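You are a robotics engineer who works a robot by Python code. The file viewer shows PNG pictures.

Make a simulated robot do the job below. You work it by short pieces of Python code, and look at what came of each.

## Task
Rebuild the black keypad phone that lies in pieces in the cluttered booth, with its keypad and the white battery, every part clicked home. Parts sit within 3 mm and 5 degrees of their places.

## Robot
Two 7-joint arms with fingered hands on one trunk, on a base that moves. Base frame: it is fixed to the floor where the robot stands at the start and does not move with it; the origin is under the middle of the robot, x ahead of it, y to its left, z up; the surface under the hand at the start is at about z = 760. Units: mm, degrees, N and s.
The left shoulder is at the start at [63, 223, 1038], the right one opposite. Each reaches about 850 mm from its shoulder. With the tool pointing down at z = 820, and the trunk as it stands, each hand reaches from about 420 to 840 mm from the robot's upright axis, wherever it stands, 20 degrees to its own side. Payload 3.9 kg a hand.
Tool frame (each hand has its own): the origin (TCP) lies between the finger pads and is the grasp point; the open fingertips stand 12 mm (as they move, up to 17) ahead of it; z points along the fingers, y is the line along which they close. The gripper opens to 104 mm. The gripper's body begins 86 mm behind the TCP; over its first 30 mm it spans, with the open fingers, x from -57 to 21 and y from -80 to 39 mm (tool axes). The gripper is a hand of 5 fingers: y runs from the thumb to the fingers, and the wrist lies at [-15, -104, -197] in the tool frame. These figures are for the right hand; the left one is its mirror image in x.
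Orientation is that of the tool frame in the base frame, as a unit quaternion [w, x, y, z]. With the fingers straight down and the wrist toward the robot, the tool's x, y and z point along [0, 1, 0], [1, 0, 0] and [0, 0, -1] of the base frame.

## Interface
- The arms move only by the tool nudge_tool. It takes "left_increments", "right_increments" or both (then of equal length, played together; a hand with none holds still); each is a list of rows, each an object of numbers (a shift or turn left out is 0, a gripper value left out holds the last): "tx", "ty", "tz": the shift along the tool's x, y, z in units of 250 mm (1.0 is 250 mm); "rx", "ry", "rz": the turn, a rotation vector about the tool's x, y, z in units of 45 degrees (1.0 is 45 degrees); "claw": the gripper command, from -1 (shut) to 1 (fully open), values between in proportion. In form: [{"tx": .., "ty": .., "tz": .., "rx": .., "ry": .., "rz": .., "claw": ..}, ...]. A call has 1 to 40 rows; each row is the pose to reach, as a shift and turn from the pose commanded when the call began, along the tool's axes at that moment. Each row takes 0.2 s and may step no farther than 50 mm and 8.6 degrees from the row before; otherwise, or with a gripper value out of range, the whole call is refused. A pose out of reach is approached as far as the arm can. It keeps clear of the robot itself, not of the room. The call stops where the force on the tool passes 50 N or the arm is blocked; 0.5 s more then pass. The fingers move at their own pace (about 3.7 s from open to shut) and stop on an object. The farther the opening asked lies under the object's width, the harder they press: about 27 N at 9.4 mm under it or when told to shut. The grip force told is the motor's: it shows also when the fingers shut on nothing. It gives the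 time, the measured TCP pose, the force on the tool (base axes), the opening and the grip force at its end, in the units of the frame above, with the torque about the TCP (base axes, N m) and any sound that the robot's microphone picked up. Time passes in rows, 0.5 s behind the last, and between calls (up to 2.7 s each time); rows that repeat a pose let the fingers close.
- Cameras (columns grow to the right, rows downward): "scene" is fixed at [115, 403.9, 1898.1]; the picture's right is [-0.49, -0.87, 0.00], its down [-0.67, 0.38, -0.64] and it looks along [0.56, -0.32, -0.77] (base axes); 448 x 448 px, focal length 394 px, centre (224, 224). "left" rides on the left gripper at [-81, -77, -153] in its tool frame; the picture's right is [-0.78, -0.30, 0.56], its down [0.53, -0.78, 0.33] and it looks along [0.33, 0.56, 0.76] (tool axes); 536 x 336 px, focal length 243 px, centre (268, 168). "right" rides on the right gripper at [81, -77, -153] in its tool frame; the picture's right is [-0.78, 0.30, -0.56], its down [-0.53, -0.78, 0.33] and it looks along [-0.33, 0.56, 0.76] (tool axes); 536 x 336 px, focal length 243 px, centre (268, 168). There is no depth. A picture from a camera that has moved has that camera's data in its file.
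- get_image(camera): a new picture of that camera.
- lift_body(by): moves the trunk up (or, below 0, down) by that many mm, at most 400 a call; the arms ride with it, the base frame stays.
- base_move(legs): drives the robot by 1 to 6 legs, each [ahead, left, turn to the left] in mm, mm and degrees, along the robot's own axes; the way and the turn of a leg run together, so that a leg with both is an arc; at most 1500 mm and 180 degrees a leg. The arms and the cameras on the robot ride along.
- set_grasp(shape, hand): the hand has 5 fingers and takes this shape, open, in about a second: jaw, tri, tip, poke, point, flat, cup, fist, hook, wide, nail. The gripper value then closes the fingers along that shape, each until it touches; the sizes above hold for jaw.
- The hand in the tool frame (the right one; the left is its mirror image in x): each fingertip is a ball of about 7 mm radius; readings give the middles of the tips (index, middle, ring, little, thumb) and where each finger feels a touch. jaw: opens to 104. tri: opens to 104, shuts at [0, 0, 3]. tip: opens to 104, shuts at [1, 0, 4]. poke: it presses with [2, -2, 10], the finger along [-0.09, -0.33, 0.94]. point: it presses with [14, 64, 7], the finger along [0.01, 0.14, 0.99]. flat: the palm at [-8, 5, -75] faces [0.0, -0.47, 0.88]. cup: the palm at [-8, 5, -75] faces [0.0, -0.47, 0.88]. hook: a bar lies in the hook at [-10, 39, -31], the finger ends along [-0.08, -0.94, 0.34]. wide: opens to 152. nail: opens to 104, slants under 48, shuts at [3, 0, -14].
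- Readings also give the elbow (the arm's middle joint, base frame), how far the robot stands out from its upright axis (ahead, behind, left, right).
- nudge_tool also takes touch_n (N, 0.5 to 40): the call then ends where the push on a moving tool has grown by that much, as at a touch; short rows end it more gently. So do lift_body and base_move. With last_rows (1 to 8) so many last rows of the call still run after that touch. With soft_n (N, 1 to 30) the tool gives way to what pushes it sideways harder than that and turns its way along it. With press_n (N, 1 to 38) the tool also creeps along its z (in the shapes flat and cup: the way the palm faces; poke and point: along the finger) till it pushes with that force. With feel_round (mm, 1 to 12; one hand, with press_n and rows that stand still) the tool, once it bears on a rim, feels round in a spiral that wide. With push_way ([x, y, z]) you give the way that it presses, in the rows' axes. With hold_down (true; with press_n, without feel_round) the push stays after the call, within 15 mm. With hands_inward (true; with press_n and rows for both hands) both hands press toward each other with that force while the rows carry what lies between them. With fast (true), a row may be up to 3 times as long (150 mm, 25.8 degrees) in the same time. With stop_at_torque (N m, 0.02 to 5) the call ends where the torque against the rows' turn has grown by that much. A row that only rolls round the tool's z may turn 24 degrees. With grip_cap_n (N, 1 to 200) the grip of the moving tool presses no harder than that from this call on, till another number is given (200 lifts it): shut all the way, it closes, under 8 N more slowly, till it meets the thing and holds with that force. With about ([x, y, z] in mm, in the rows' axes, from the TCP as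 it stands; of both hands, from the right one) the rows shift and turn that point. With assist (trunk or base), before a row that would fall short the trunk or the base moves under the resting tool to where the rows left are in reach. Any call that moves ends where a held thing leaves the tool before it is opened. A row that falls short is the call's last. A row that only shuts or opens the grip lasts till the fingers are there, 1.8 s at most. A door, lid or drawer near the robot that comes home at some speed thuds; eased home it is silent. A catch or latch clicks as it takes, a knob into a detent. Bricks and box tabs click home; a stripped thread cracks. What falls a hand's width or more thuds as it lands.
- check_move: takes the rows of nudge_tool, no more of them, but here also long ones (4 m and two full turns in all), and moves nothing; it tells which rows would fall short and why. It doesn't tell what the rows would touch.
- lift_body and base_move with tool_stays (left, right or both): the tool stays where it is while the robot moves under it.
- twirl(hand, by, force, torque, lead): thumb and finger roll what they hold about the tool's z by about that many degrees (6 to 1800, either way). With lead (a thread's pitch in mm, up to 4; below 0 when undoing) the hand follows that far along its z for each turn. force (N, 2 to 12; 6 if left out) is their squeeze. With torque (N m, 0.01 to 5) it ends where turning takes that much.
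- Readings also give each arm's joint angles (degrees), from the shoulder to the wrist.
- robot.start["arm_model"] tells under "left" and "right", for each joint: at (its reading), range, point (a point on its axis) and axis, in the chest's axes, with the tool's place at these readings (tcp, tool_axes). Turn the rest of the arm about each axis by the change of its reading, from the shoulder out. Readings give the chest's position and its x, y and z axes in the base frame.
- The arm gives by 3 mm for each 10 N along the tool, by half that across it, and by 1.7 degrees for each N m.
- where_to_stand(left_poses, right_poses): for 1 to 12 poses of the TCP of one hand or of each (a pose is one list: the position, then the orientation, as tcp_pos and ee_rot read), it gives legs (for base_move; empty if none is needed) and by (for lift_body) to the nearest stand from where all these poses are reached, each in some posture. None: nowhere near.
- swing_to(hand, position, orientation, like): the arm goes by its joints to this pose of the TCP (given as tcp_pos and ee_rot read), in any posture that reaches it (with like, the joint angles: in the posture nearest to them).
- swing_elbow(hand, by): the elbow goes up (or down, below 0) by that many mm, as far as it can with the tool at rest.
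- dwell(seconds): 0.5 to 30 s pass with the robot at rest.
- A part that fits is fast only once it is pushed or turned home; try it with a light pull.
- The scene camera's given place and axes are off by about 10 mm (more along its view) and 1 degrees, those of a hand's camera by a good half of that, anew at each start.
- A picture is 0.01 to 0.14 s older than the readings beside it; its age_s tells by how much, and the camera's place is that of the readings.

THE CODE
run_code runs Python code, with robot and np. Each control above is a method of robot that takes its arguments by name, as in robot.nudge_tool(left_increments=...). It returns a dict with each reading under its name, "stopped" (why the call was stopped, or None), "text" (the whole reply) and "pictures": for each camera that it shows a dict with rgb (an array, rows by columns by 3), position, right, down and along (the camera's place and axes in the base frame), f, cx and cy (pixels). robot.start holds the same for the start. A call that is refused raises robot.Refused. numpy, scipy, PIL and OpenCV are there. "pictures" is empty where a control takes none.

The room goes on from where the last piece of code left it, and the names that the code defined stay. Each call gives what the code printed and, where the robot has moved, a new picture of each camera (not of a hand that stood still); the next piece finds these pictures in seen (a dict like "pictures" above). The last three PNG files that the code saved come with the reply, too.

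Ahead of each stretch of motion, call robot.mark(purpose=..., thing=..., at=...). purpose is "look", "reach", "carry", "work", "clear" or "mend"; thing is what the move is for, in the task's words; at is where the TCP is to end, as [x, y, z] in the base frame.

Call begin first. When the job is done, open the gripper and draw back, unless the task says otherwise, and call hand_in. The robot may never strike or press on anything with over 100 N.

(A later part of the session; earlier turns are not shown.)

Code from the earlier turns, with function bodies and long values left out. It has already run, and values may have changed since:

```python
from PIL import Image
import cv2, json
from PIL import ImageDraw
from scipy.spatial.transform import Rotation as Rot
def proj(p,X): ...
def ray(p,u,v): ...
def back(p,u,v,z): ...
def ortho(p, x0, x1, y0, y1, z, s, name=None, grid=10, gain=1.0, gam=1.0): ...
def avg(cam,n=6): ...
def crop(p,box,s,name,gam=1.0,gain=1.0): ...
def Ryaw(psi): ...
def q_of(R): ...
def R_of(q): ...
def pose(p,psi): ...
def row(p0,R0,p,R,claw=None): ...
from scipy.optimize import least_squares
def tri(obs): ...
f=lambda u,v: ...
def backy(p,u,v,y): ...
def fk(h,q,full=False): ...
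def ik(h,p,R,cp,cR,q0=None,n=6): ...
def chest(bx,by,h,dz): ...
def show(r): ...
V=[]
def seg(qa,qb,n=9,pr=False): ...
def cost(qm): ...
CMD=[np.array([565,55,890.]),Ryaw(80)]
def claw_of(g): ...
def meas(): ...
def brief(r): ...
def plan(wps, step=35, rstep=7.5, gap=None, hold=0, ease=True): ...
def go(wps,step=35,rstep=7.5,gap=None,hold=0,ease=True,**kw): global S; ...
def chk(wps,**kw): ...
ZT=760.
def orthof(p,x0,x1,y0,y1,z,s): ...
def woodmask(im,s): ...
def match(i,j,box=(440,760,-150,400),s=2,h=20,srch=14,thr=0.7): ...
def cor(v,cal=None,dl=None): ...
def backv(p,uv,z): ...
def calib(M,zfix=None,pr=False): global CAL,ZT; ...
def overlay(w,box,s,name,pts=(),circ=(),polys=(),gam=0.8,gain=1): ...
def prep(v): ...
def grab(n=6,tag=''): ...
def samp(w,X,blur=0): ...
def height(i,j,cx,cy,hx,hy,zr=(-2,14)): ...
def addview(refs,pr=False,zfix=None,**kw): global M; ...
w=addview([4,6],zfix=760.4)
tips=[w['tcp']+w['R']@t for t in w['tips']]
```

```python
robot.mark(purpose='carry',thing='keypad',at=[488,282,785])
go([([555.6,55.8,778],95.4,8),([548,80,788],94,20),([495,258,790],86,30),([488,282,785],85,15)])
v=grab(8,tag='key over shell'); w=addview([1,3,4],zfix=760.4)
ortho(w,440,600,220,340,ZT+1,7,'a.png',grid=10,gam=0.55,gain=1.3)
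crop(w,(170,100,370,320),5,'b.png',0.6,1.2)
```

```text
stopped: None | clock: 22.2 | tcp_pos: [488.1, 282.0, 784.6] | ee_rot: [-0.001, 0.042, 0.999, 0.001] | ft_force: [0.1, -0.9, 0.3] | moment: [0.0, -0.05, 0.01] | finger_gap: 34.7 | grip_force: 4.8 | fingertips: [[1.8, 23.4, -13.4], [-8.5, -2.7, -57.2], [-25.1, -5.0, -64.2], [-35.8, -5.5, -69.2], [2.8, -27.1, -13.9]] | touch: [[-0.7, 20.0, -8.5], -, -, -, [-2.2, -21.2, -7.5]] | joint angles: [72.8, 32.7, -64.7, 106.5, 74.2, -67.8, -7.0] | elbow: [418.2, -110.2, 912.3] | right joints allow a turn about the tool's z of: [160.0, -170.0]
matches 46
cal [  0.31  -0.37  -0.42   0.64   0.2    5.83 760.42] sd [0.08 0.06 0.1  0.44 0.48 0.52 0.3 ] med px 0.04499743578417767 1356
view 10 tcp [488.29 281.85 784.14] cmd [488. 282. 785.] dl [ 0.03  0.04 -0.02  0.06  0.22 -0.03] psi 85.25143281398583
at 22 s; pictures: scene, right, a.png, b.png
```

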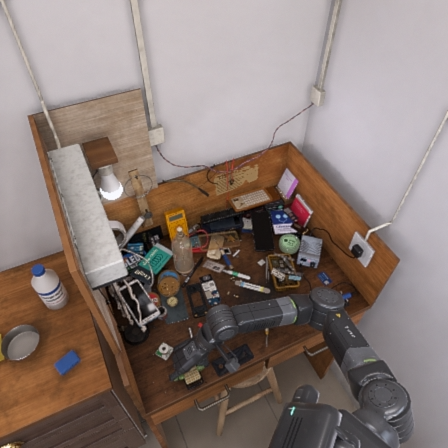

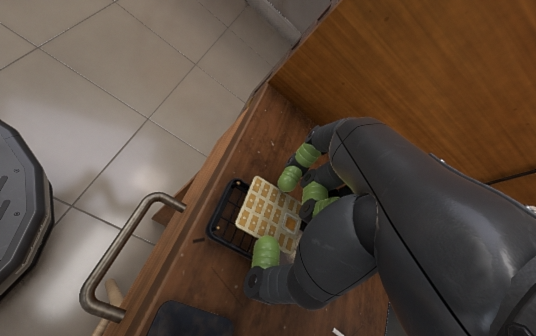

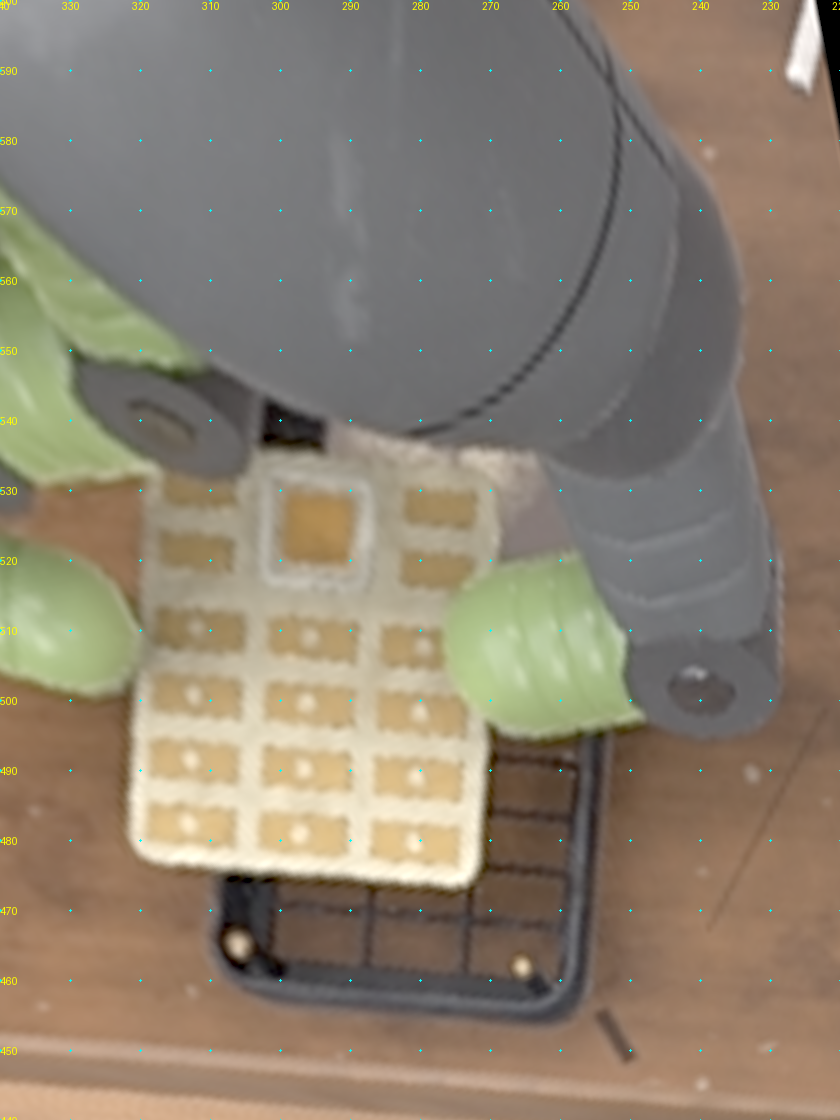

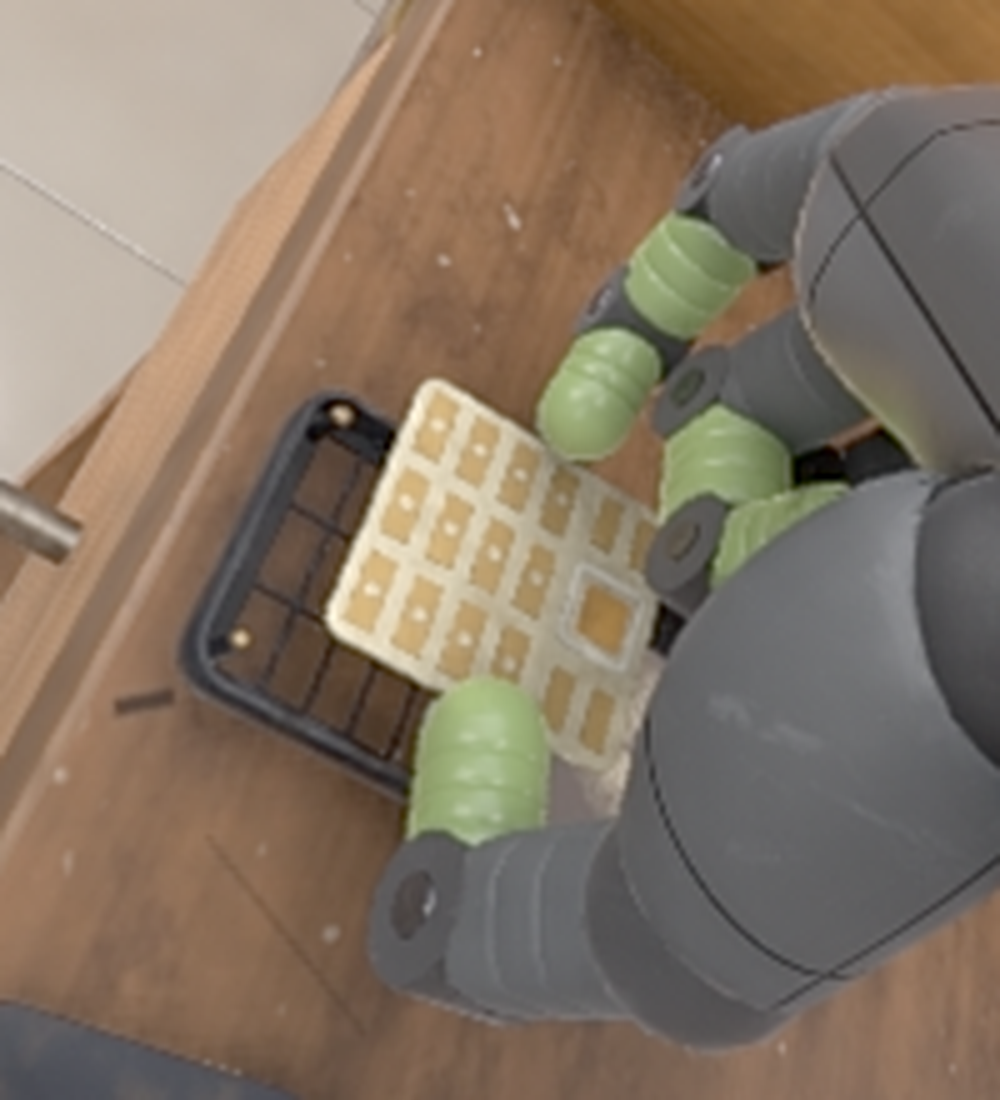

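```python
def Fr(x,y,z,yaw,pitch=0,roll=0): return (np.array([x,y,z],float),Rot.from_euler('ZYX',[yaw,pitch,roll],degrees=True).as_matrix())
def lgrid(F,x0,x1,y0,y1,s,z=0):
    xs=x1-(np.arange(int((x1-x0)*s))+.5)/s; ys=y1-(np.arange(int((y1-y0)*s))+.5)/s
    X,Y=np.meshgrid(xs,ys,indexing='ij'); L=np.stack([X,Y,np.full_like(X,z)],-1)
    return L@F[1].T+F[0],L
def lortho(w,F,x0,x1,y0,y1,s,z=0,grid=5,gam=0.7,gain=1.):
    Pw,L=lgrid(F,x0,x1,y0,y1,s,z); im=samp(w,Pw)
    I=Image.fromarray(np.clip(255*(np.clip(im,0,255)/255*gain)**gam,0,255).astype(np.uint8)); D=ImageDraw.Draw(I)
    for x in range(int(np.ceil(x0/grid)*grid),int(x1)+1,grid):
        D.text((0,(x1-x)*s-5),str(x),fill=(255,255,0))
        for y in range(int(np.ceil(y0/grid)*grid),int(y1)+1,grid):
            c_=((y1-y)*s,(x1-x)*s); D.ellipse([c_[0]-1,c_[1]-1,c_[0]+1,c_[1]+1],fill=(255,0,0) if x==0 or y==0 else (0,255,255))
    for y in range(int(np.ceil(y0/grid)*grid),int(y1)+1,grid): D.text(((y1-y)*s-6,0),str(y),fill=(255,255,0))
    return I
def hcat(Is,name):
    O=Image.new('RGB',(sum(i.width+4 for i in Is),max(i.height for i in Is)));x=0
    for i in Is: O.paste(i,(x,0));x+=i.width+4
    O.save(name)
def edges(w,F,hx,hy,z=0,ch=lambda im:im.mean(-1),rng=3,frac=0.7):
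    # fit 4 edges of a rectangle by max gradient; returns refined frame and size
    s=10; Pw,L=lgrid(F,-hx-rng-2,hx+rng+2,-hy-rng-2,hy+rng+2,s,z); g=cv2.GaussianBlur(ch(samp(w,Pw)),(0,0),5)
    xs=L[:,0,0];ys=L[0,:,1];gx=np.abs(np.gradient(g,axis=0));gy=np.abs(np.gradient(g,axis=1));out=[]
    from scipy.stats import theilslopes
    for sg in (1,-1):
        m=np.abs(xs-sg*hx)<rng;k=np.abs(ys)<hy*frac; e=xs[m][gx[m][:,k].argmax(0)]; t=theilslopes(e[::3],ys[k][::3]); out.append((np.median(e-t[0]*ys[k]),-np.degrees(t[0])))
    for sg in (1,-1):
        m=np.abs(ys-sg*hy)<rng;k=np.abs(xs)<hx*frac; e=ys[m][gy[k][:,m].argmax(1)]; t=theilslopes(e[::3],xs[k][::3]); out.append((np.median(e-t[0]*xs[k]),np.degrees(t[0])))
    o=np.array(out); c_=F[0]+F[1]@[(o[0,0]+o[1,0])/2,(o[2,0]+o[3,0])/2,0]
    print('edges',o.round(2).tolist(),'centre',c_,'size',round(o[0,0]-o[1,0],2),round(o[2,0]-o[3,0],2)); return c_,o
edges(cor(V[5]),Fr(554,56.5,ZT+2.2,5.4),24,20.7)
FS=Fr(514.5,277.8,ZT,-4.5)
hcat([lortho(cor(V[k]),FS,-66,66,-31,31,7,z=1,gam=0.55,gain=1.4) for k in (1,3,10)],'a.png')
hcat([lortho(cor(V[k]),FS,-66,66,-31,31,7,z=7,gam=0.55,gain=1.4) for k in (1,3,10)],'b.png')
hcat([lortho(cor(V[5]),Fr(554,56.5,ZT+2.2,5.4),-30,30,-30,30,12)],'c.png')
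```

```text
edges [[23.85, -0.0], [-23.45, -0.0], [20.65, 0.0], [-20.55, 0.0]] centre [554.19  56.57 762.62] size 47.3 41.2
at 22 s; pictures: a.png, b.png, c.png
```

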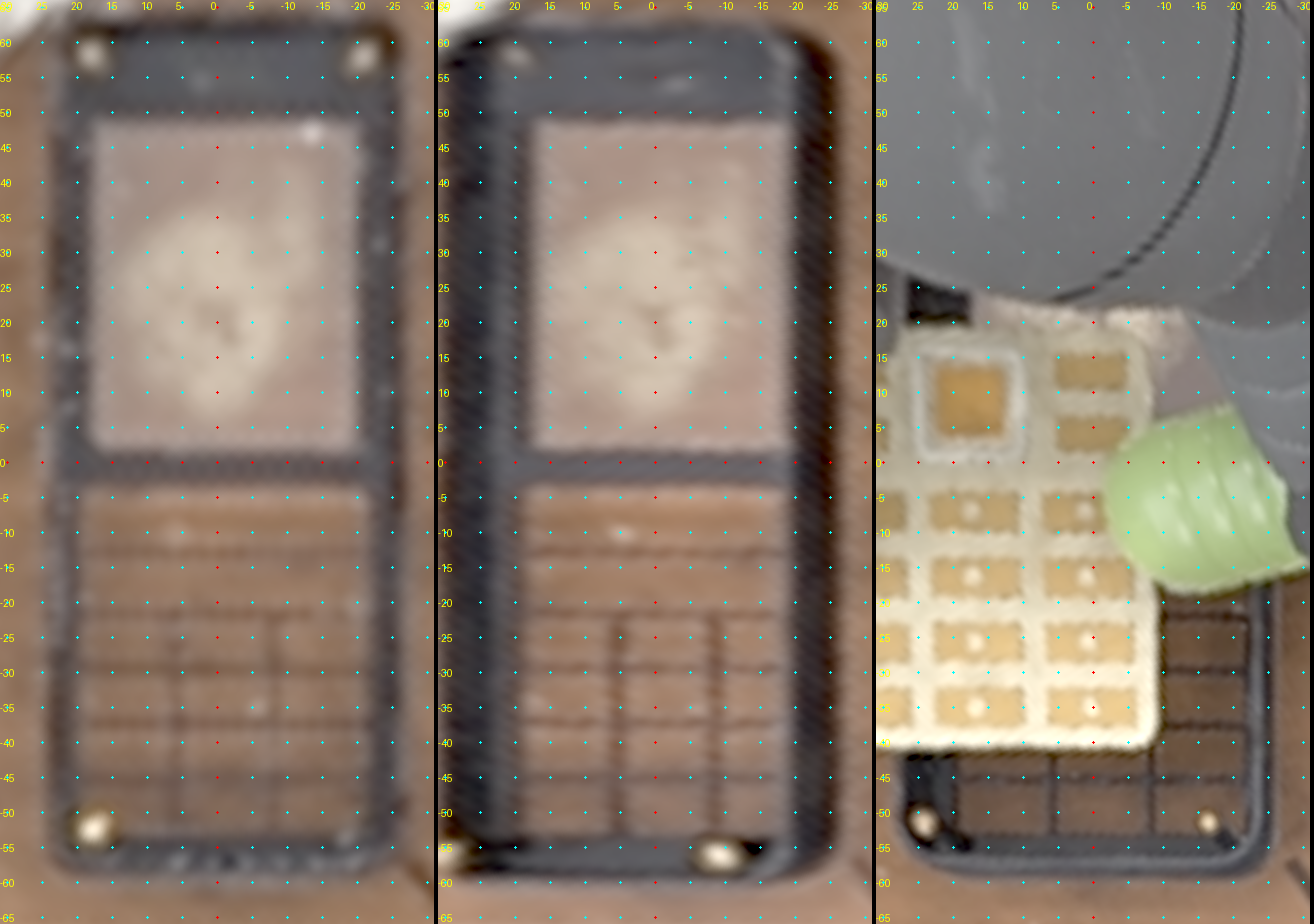

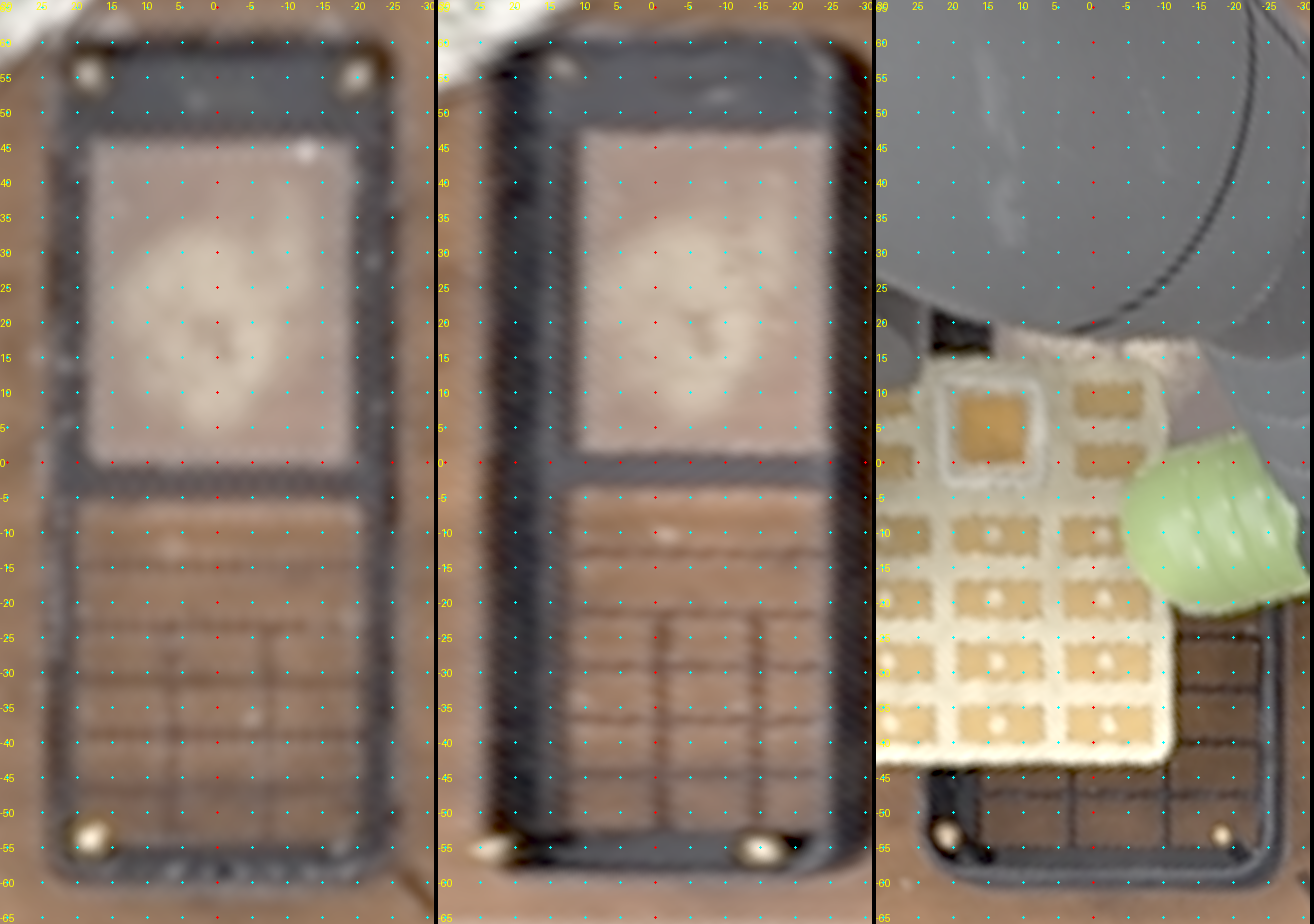

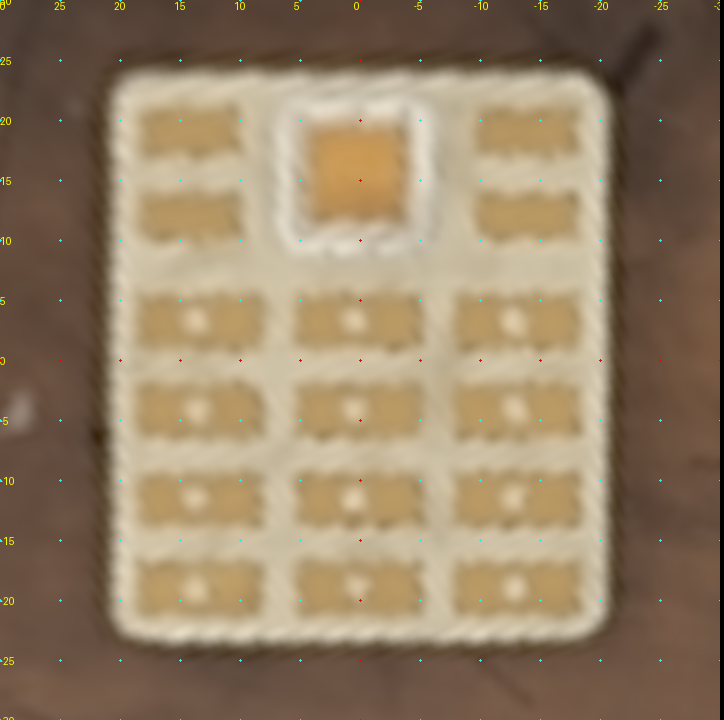

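```python
FS=Fr(515.7,276.5,ZT,-4.5)
def handmask(w):
    # green pads + polygon of the palm, in image space
    im=cv2.GaussianBlur(np.array(w['rgb'],np.float32),(0,0),0.7); r,g,b=im[...,0],im[...,1],im[...,2]
    m=((g>r*1.08)&(g>b*1.25)).astype(np.uint8)
    cv2.fillPoly(m,[np.array([[292,207],[303,190],[300,150],[335,115],[536,115],[536,336],[240,336],[243,275],[275,262],[293,258],[300,228]])],1)
    return cv2.dilate(m,np.ones((7,7),np.uint8))
def track(w0,F0,w1,F1,hx,hy,dof=6,s=2,sig=(1.5,0.7),hp=5,xr=None,extra=None):
    x0,x1=xr or (-hx,hx)
    P0,L=lgrid(F0,x0,x1,-hy,hy,s); m1=handmask(w1)
    def mk(w,Pw,m): 
        uv=proj(w,Pw).astype(np.float32)-.5; return cv2.remap(m.astype(np.float32),uv[...,0],uv[...,1],cv2.INTER_LINEAR,borderValue=1)<0.1
    F=F1
    for sg in sig:
        m=mk(w1,L@F[1].T+F[0],m1)
        if extra is not None: m&=extra(L)
        mf=m.astype(np.float32)[...,None]
        def filt(im):
            im=np.log(np.clip(im,0,None)+15)
            nb=lambda z:cv2.GaussianBlur(im*mf,(0,0),z*s)/(cv2.GaussianBlur(mf,(0,0),z*s)[...,None]+1e-4)
            o=(nb(sg)-nb(hp))[m]; return o/np.sqrt((o*o).sum())
        a=filt(samp(w0,P0))
        def mkF(x):
            y=np.zeros(6); y[[0,1,5,2,3,4][:dof]]=x
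            return (F[0]+F[1]@y[:3],F[1]@Rot.from_rotvec(np.radians(y[3:])).as_matrix())
        def res(x):
            G=mkF(x); return (filt(samp(w1,L@G[1].T+G[0]))-a).ravel()
        def jac(x): return np.stack([(res(x+e*.15)-res(x-e*.15))/.3 for e in np.eye(dof)],1)
        sol=least_squares(res,np.zeros(dof),jac=jac,max_nfev=30); F=mkF(sol.x)
    print('ncc',round(1-sol.cost,3),end=' '); return F
def rel(A,B): return (A[1].T@(B[0]-A[0]),A[1].T@B[1])
def comp(A,B): return (A[0]+A[1]@B[0],A[1]@B[1])
def inv(A): return (-A[1].T@A[0],A[1].T)
def pf(F): return f"{F[0]} ypr {Rot.from_matrix(F[1]).as_euler('ZYX',degrees=True)}"
K0=(5,Fr(554.19,56.57,ZT+2.2,5.4))
FK=track(cor(V[5]),K0[1],w,Fr(486.5,280.5,792.5,-4.7),22.5,19.8); print(pf(FK)); print('in shell',pf(rel(FS,FK)))
print('in tool',rel((w['tcp'],w['R']),FK)[0])
print(pf(track(cor(V[5]),K0[1],cor(V[9]),Fr(554,54.5,ZT+2.2,5.4),22.5,19.8)))
```

```text
ncc 0.954 [486.67 280.87 792.33] ypr [-4.46 -3.51  0.46]
in shell [-29.28   2.08  31.9 ] ypr [ 0.04 -3.51  0.46]
in tool [ 1.54 -1.09 -8.19]
ncc 0.942 [553.67  54.22 763.15] ypr [5.3  0.07 0.24]
at 22 s; pictures: none, as the robot has not moved
```

```python
robot.mark(purpose='carry',thing='keypad',at=[487.8,279.9,760])
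go([([487.8,279.9,772],85,8),([487.8,279.9,764],85,4),([487.8,279.9,759],85,1.5)],touch_n=1.5,ease=False)
v=grab(8,tag='key at rim'); w=addview([1,10],zfix=760.4)
FK=track(cor(V[5]),K0[1],w,Fr(486.5,278.8,w['tcp'][2]+8.2,-4.5,-3),22.5,19.8); print('in shell',pf(rel(FS,FK)))
crop(w,(190,120,350,320),6,'a.png',0.6,1.2)
```

```text
stopped: stopped in row 6 (right hand): the force on the tool changed by as much as was asked; the commanded pose now lies on the row's line, as far along as the tool got | clock: 24.0 | tcp_pos: [486.9, 279.5, 762.2] | ee_rot: [-0.001, 0.041, 0.999, 0.001] | ft_force: [-0.3, -0.3, 1.2] | moment: [0.01, 0.0, -0.03] | finger_gap: 34.7 | grip_force: 4.8 | fingertips: [[1.8, 23.4, -13.4], [-8.5, -2.7, -57.2], [-25.1, -5.0, -64.2], [-35.8, -5.5, -69.2], [0.3, -27.0, -13.6]] | touch: [[-1.3, 20.1, -7.9], -, -, -, [-1.4, -21.3, -6.8]] | joint angles: [70.5, 33.0, -65.5, 105.8, 72.6, -65.8, -8.4] | elbow: [410.5, -113.5, 900.8] | right joints allow a turn about the tool's z of: [90.0, -170.0] | stopped in row 6 (right hand): the force on the tool changed by as much as was asked; the commanded pose now lies on the row's line, as far along as the tool got
matches 22
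cal [  0.34  -0.39  -0.45   0.79   0.3    5.85 760.42] sd [0.07 0.05 0.08 0.42 0.45 0.49 0.3 ] med px 0.044742817451248175 1378
view 11 tcp [487.77 280.   762.51] cmd [487.8 279.9 762.2] dl [-0.01  0.08 -0.01  0.27  0.46  0.48] psi 85.28717968768403
ncc 0.957 in shell [-29.76   0.03  10.56] ypr [ 0.17 -3.64  0.16]
at 24 s; pictures: scene, right, a.png
```

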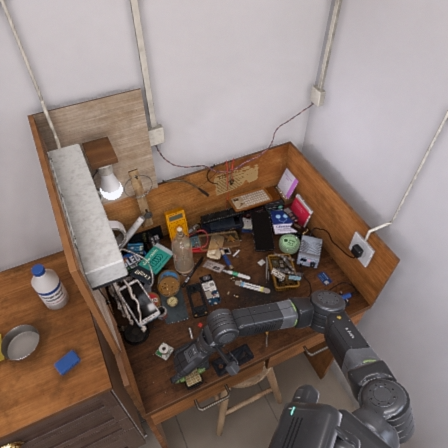

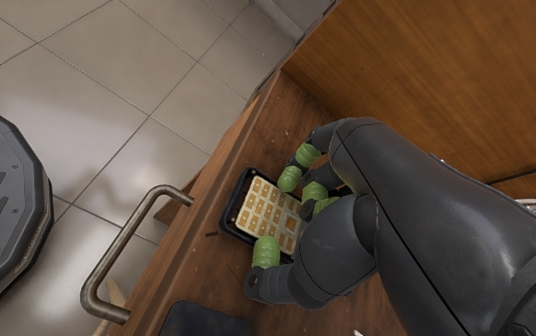

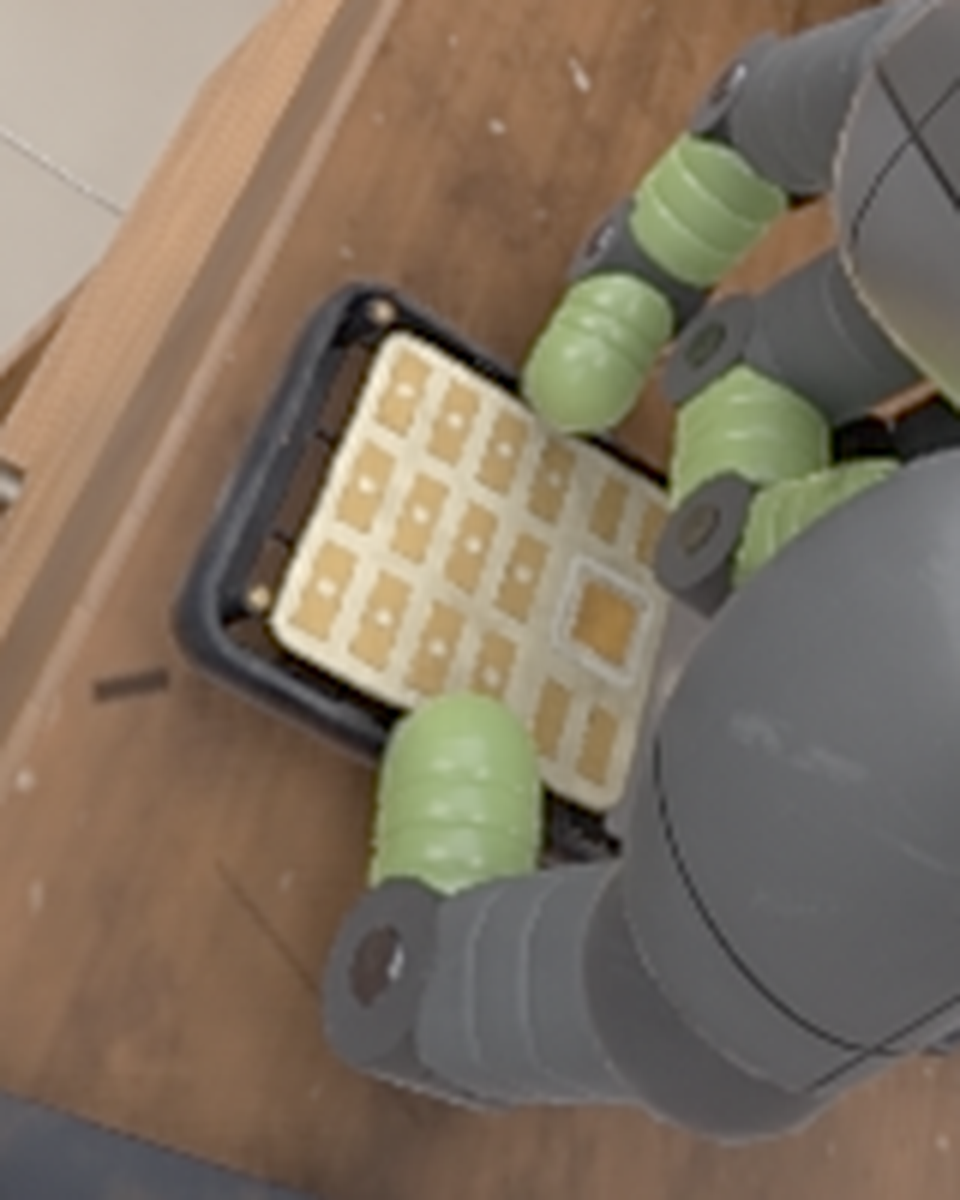

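```python
robot.mark(purpose='clear',thing='keypad',at=[488.1,279.9,763])
go([([488.1,279.9,763.0],85)],gap=43)
v=grab(8,tag='key released'); w=addview([10,11],zfix=760.4)
FK=track(cor(V[5]),K0[1],w,Fr(486.5,278.8,ZT+3.2,-4.5,0),22.5,19.8); print('in shell',pf(rel(FS,FK)))
crop(w,(190,120,350,320),6,'a.png',0.6,1.2)
```

```text
stopped: None | clock: 25.4 | tcp_pos: [487.5, 280.3, 762.6] | ee_rot: [-0.001, 0.041, 0.999, 0.001] | ft_force: [-0.1, -0.7, 0.7] | moment: [0.02, -0.03, -0.01] | finger_gap: 42.2 | grip_force: 0.0 | fingertips: [[0.8, 28.8, -13.5], [-8.7, -4.2, -47.5], [-24.9, -6.2, -56.9], [-37.1, -8.9, -62.6], [0.9, -29.5, -13.7]] | joint angles: [70.6, 33.0, -65.5, 105.8, 72.7, -65.8, -8.4] | elbow: [413.5, -114.9, 900.5] | right joints allow a turn about the tool's z of: [160.0, -170.0]
matches 26
cal [  0.34  -0.39  -0.46   0.84   0.3    5.73 760.42] sd [0.06 0.05 0.08 0.41 0.44 0.46 0.3 ] med px 0.04445117625825602 1404
view 12 tcp [487.88 280.1  763.38] cmd [488.1 279.9 763. ] dl [-0.01  0.   -0.05  0.16 -0.06  0.64] psi 85.23330634549093
ncc 0.966 in shell [-29.09  -0.54   4.57] ypr [-0.07  0.44  0.2 ]
at 25 s; pictures: scene, right, a.png
```

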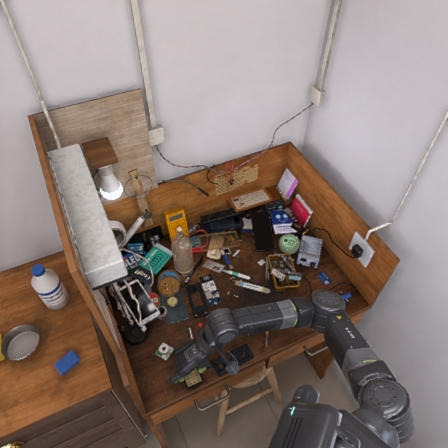

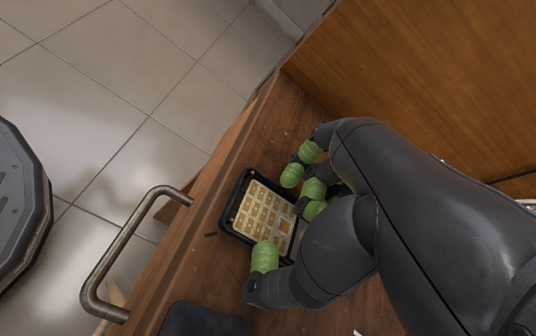

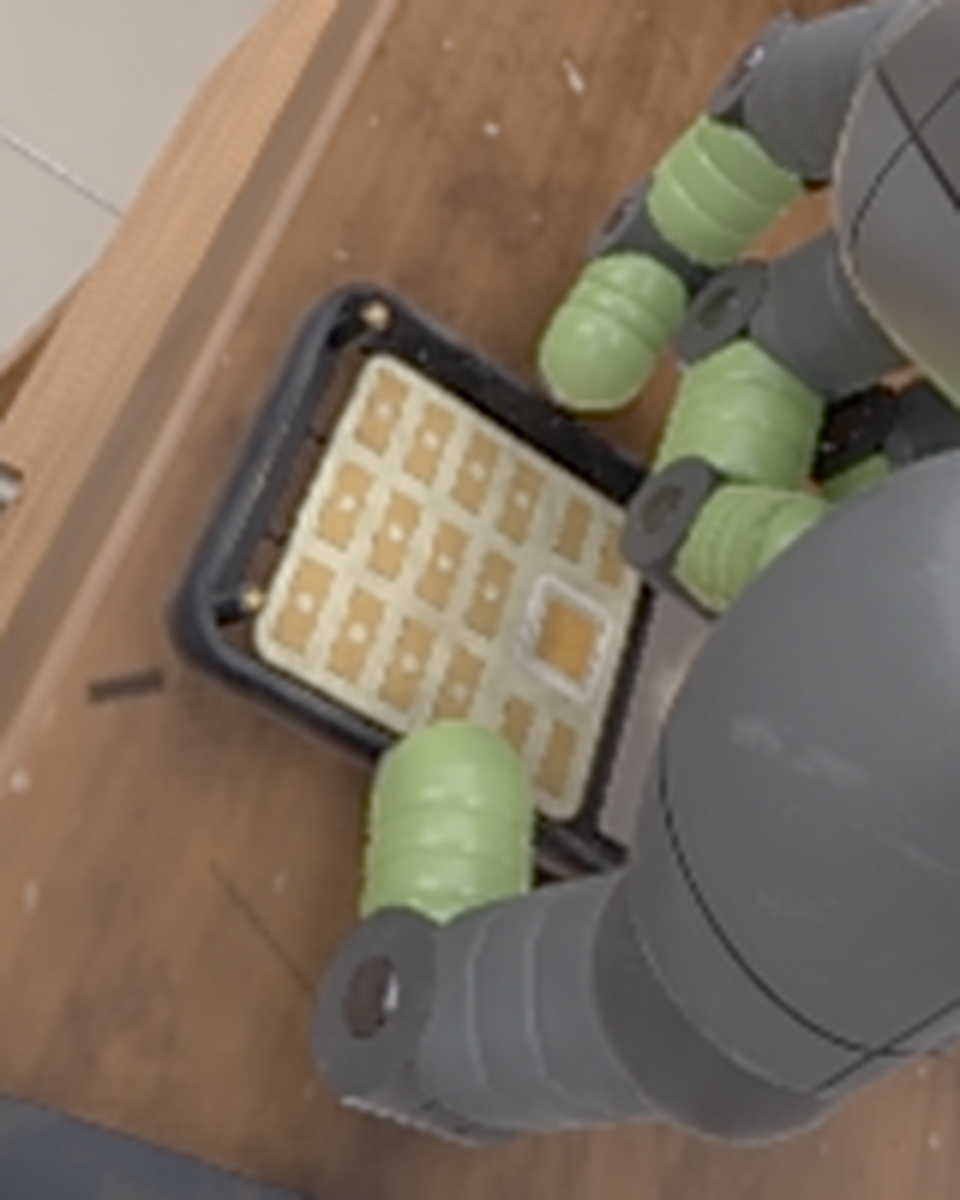

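```python
robot.mark(purpose='work',thing='keypad',at=[488.5,278.3,757])
go([([488.5,278.3,765.5],85)],gap=12,hold=3)
go([([488.5,278.3,759],85,3.5)],hold=7,press_n=10,ease=False)
v=grab(8,tag='key pressed'); w=addview([10,11],zfix=760.4)
FK=track(cor(V[5]),K0[1],w,Fr(486.5,278.5,ZT+4,-4.5,0),22.5,19.8,xr=(-22.5,-5)); print('in shell',pf(rel(FS,FK)))
crop(w,(190,120,350,320),6,'a.png',0.6,1.2)
```

```text
stopped: None | clock: 26.7 | tcp_pos: [487.8, 278.7, 764.4] | ee_rot: [-0.001, 0.041, 0.999, 0.001] | ft_force: [-0.5, -0.3, 0.5] | mean force: [-0.1, -0.42, -0.01] | moment: [0.02, 0.03, -0.01] | finger_gap: 13.8 | grip_force: 0.1 | fingertips: [[4.0, 11.2, -13.9], [-8.3, -2.9, -48.7], [-24.7, -6.9, -57.4], [-35.8, -8.7, -63.1], [2.7, -15.7, -16.3]] | joint angles: [70.6, 33.3, -65.3, 106.3, 72.8, -66.0, -8.2] | elbow: [411.2, -114.0, 900.2] | right joints allow a turn about the tool's z of: [160.0, -170.0]
stopped: None | clock: 29.1 | tcp_pos: [486.1, 279.2, 759.1] | ee_rot: [0.003, 0.043, 0.999, 0.004] | ft_force: [-1.6, -0.1, 10.7] | mean force: [-1.17, -0.23, 11.83] | moment: [0.1, -0.01, 0.15] | finger_gap: 10.5 | grip_force: 0.0 | fingertips: [[2.7, 12.1, -13.2], [-9.0, -4.1, -46.5], [-25.1, -6.7, -55.2], [-35.7, -10.3, -61.6], [2.9, -12.8, -13.8]] | touch: [[1.5, 23.4, -9.3], -, -, -, [2.1, -23.8, -10.5]] | joint angles: [69.9, 33.1, -65.5, 105.8, 72.0, -65.3, -8.7] | elbow: [407.8, -115.8, 898.6] | right joints allow a turn about the tool's z of: [90.0, -170.0]
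matches 26
cal [  0.36  -0.4   -0.49   0.94   0.38   5.7  760.42] sd [0.06 0.05 0.07 0.4  0.43 0.45 0.3 ] med px 0.04409981734100778 1430
view 13 tcp [487.32 279.65 759.23] cmd [486.1 279.2 759.1] dl [-0.07  0.06  0.06  0.57  0.08  0.34] psi 85.24492876143411
ncc 0.874 in shell [-29.35  -0.78   5.03] ypr [-0.05  0.42 -0.25]
at 29 s; pictures: scene, right, a.png
```

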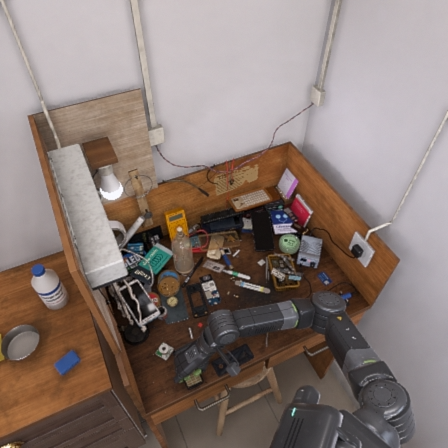

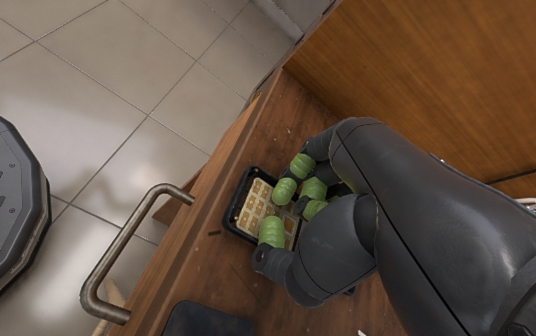

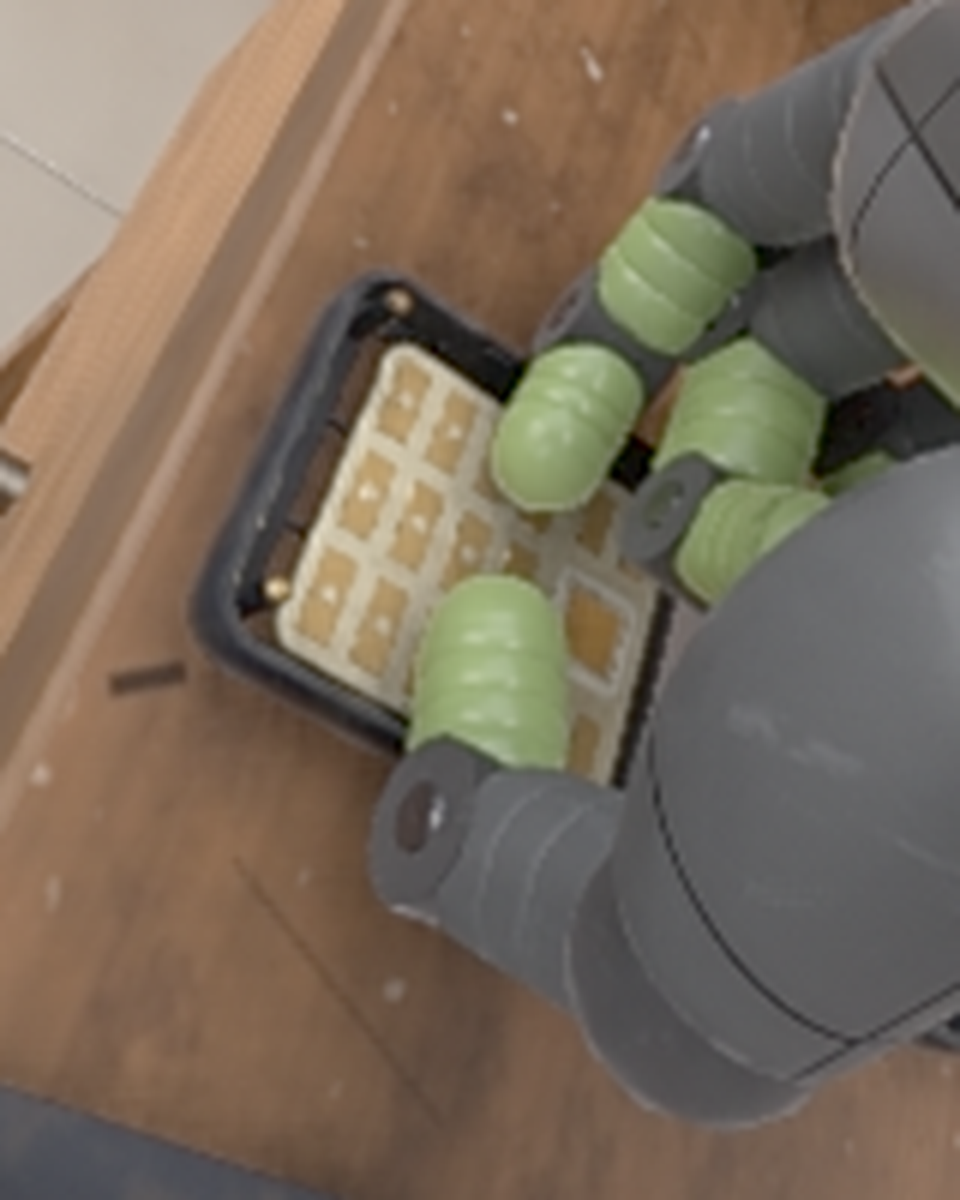

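```python
robot.mark(purpose='work',thing='keypad',at=[488.7,280,774])
CMD[0]=np.array([488.5,278.3,756.5])
go([([488.7,280,792],85)],step=20,ease=False)
S=robot.set_grasp(shape='poke',hand='right'); brief(S)
v=grab(8,tag='poke over key'); w=addview([10,11],zfix=760.4)
FK=track(cor(V[5]),K0[1],w,Fr(486.5,278.5,ZT+4,-4.5,0),22.5,19.8); print('in shell',pf(rel(FS,FK)))
```

```text
stopped: None | clock: 30.0 | tcp_pos: [487.0, 278.5, 790.6] | ee_rot: [0.001, 0.042, 0.999, -0.001] | ft_force: [0.1, 1.0, 0.1] | moment: [0.02, 0.01, 0.02] | finger_gap: 14.5 | grip_force: 0.0 | fingertips: [[3.2, 14.5, -12.6], [-9.0, -4.1, -46.5], [-25.1, -6.7, -55.2], [-35.7, -10.3, -61.6], [2.8, -14.7, -15.3]] | joint angles: [73.1, 32.9, -63.8, 107.3, 74.3, -69.0, -6.4] | elbow: [418.6, -111.3, 907.9] | right joints allow a turn about the tool's z of: [160.0, -170.0]
stopped: None | clock: 31.6 | tcp_pos: [487.2, 278.6, 790.5] | ee_rot: [0.001, 0.043, 0.999, -0.001] | ft_force: [0.0, -0.1, -0.4] | moment: [0.01, -0.01, 0.03] | finger_gap: 0.2 | grip_force: 0.0 | fingertips: [[1.2, 4.5, 4.2], [-9.5, -3.6, -43.4], [-24.3, -8.8, -49.9], [-38.0, -7.9, -54.3], [13.2, 0.4, -36.3]] | joint angles: [73.1, 32.9, -63.8, 107.3, 74.3, -69.0, -6.4] | elbow: [418.6, -111.3, 907.9]
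matches 33
cal [  0.36  -0.4   -0.48   0.94   0.35   5.7  760.42] sd [0.06 0.05 0.07 0.4  0.42 0.44 0.3 ] med px 0.04376570849431778 1463
view 14 tcp [487.14 278.71 790.58] cmd [488.7 280.  792. ] dl [ 0.02 -0.01 -0.08 -0.23  0.22  0.47] psi 85.07532129722287
ncc 0.517 in shell [-29.49  -1.01   5.21] ypr [0.62 1.15 0.27]
at 32 s; pictures: scene, right
```

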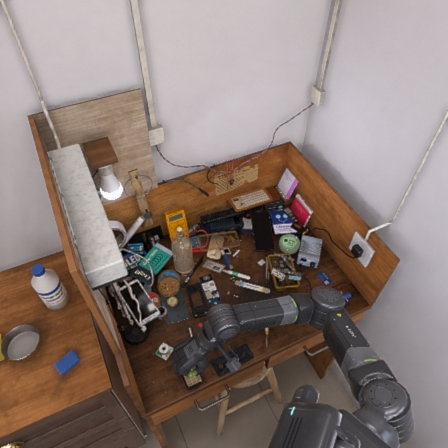

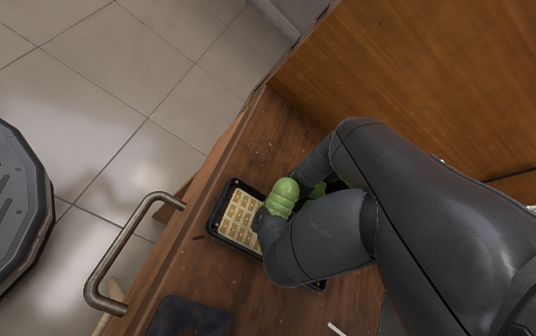

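```python
CMD[0]=np.array([487.2,278.7,790.7])
go([([487.8,276.5,778],85,6.5)],hold=6,press_n=10,push_way=[0,0,1],ease=False)
v=grab(8,tag='poke key'); w=addview([10,11],zfix=760.4)
FK=track(cor(V[5]),K0[1],w,Fr(486.5,278.5,ZT+4,-4.5,0),22.5,19.8,xr=(-22.5,-7)); print('in shell',pf(rel(FS,FK)))
crop(w,(190,120,350,320),6,'a.png',0.6,1.2)
```

```text
stopped: None | clock: 33.4 | tcp_pos: [488.3, 277.7, 774.0] | ee_rot: [0.001, 0.042, 0.999, 0.004] | ft_force: [-1.2, 1.5, 10.2] | mean force: [-0.39, 2.09, 11.81] | moment: [0.08, 0.05, -0.01] | finger_gap: 0.2 | grip_force: 0.0 | fingertips: [[2.1, -0.3, 3.4], [-9.7, -4.2, -46.2], [-25.0, -7.1, -55.9], [-37.2, -8.0, -61.0], [6.7, -2.5, -41.8]] | touch: [[4.6, 3.1, 11.3], -, -, -, -] | joint angles: [71.1, 33.2, -64.3, 106.6, 73.2, -67.1, -7.9] | elbow: [411.2, -113.5, 903.5] | right joints allow a turn about the tool's z of: [160.0, -170.0]
matches 31
cal [  0.35  -0.39  -0.47   0.91   0.28   5.75 760.42] sd [0.06 0.05 0.07 0.4  0.42 0.43 0.3 ] med px 0.043670486875623145 1494
view 15 tcp [487.72 278.26 774.6 ] cmd [487.8 276.5 774. ] dl [ 0.01 -0.02 -0.03 -0.65  0.52  0.28] psi 85.12203705799539
ncc 0.935 in shell [-28.73  -0.33   3.57] ypr [1.29 0.39 1.19]
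at 33 s; pictures: scene, right, a.png
```

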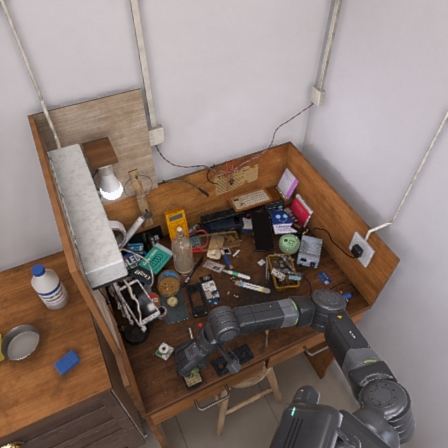

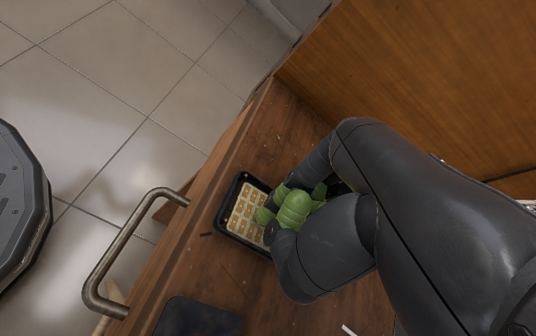

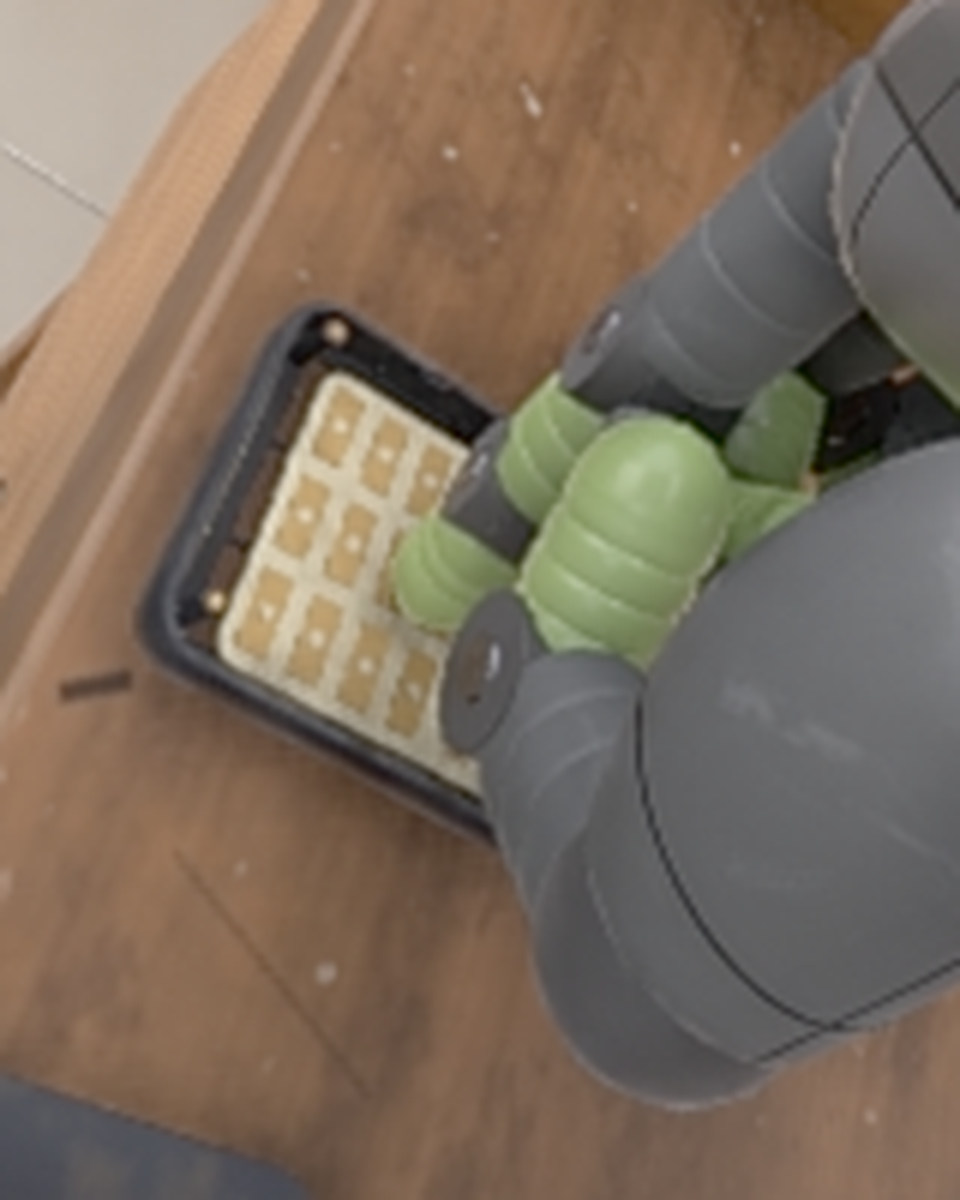

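```python
print(S['text']); print(S.keys())
FK=track(cor(V[5]),K0[1],w,Fr(486.5,278.5,ZT+4,-4.5,0),22.5,19.8,xr=(-22.5,6),extra=lambda L:(L[...,0]<-8)|(L[...,1]<-7)); print('in shell',pf(rel(FS,FK)))
hcat([lortho(cor(V[k]),FS,-66,6,-31,31,7,z=3.5,gam=0.55,gain=1.2) for k in (12,14,15)],'a.png')
```

```text
clock: 33.4
left_tcp_pos: [369.9, 666.7, 1056.0]
left_ee_rot: [0.0, 0.624, 0.781, -0.001]
left_ft_force: [0.9, 0.1, -0.6]
left_mean force: [0.15, 0.12, -0.1]
left_moment: [0.0, -0.02, -0.01]
left_finger_gap: 103.7
left_grip_force: 0.0
left_shape: jaw
left_fingertips: [[-6.3, 57.9, 2.6], [10.9, 59.0, 4.0], [27.9, 60.0, 0.4], [42.9, 57.5, -18.9], [-0.3, -59.7, 1.2]]
left_joint angles: [81.3, 63.2, -16.8, 110.4, 74.6, -115.4, 28.8]
left_elbow: [117.4, 740.8, 1005.4]
right_tcp_pos: [488.3, 277.7, 774.0]
right_ee_rot: [0.001, 0.042, 0.999, 0.004]
right_ft_force: [-1.2, 1.5, 10.2]
right_mean force: [-0.39, 2.09, 11.81]
right_moment: [0.08, 0.05, -0.01]
right_finger_gap: 0.2
right_grip_force: 0.0
right_shape: poke
right_fingertips: [[2.1, -0.3, 3.4], [-9.7, -4.2, -46.2], [-25.0, -7.1, -55.9], [-37.2, -8.0, -61.0], [6.7, -2.5, -41.8]]
right_touch: [[4.6, 3.1, 11.3], -, -, -, -]
right_joint angles: [71.1, 33.2, -64.3, 106.6, 73.2, -67.1, -7.9]
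right_elbow: [411.2, -113.5, 903.5]
right joints allow a turn about the tool's z of: [160.0, -170.0]
trunk travel left (down, up): [-163.0, 228.0]
robot x, y, heading: [20.8, 197.1, 12.5]
stands out: [540.0, 428.0, 592.0, 459.0]
chest position: [45.2, 201.4, 1043.3]
chest axes: [[0.9592, 0.2135, -0.1855], [-0.2175, 0.9761, -0.0015], [0.1808, 0.0418, 0.9826]]
dict_keys(['stopped', 'text', 'clock', 'left_tcp_pos', 'left_ee_rot', 'left_ft_force', 'left_mean force', 'left_moment', 'left_finger_gap', 'left_grip_force', 'left_shape', 'left_fingertips', 'left_joint angles', 'left_elbow', 'right_tcp_pos', 'right_ee_rot', 'right_ft_force', 'right_mean force', 'right_moment', 'right_finger_gap', 'right_grip_force', 'right_shape', 'right_fingertips', 'right_touch', 'right_joint angles', 'right_elbow', "right joints allow a turn about the tool's z of", 'trunk travel left (down, up)', 'robot x, y, heading', 'stands out', 'chest position', 'chest axes', 'pictures'])
ncc 0.934 in shell [-28.79  -0.43   3.72] ypr [1.21 0.49 1.13]
at 33 s; pictures: a.png
```

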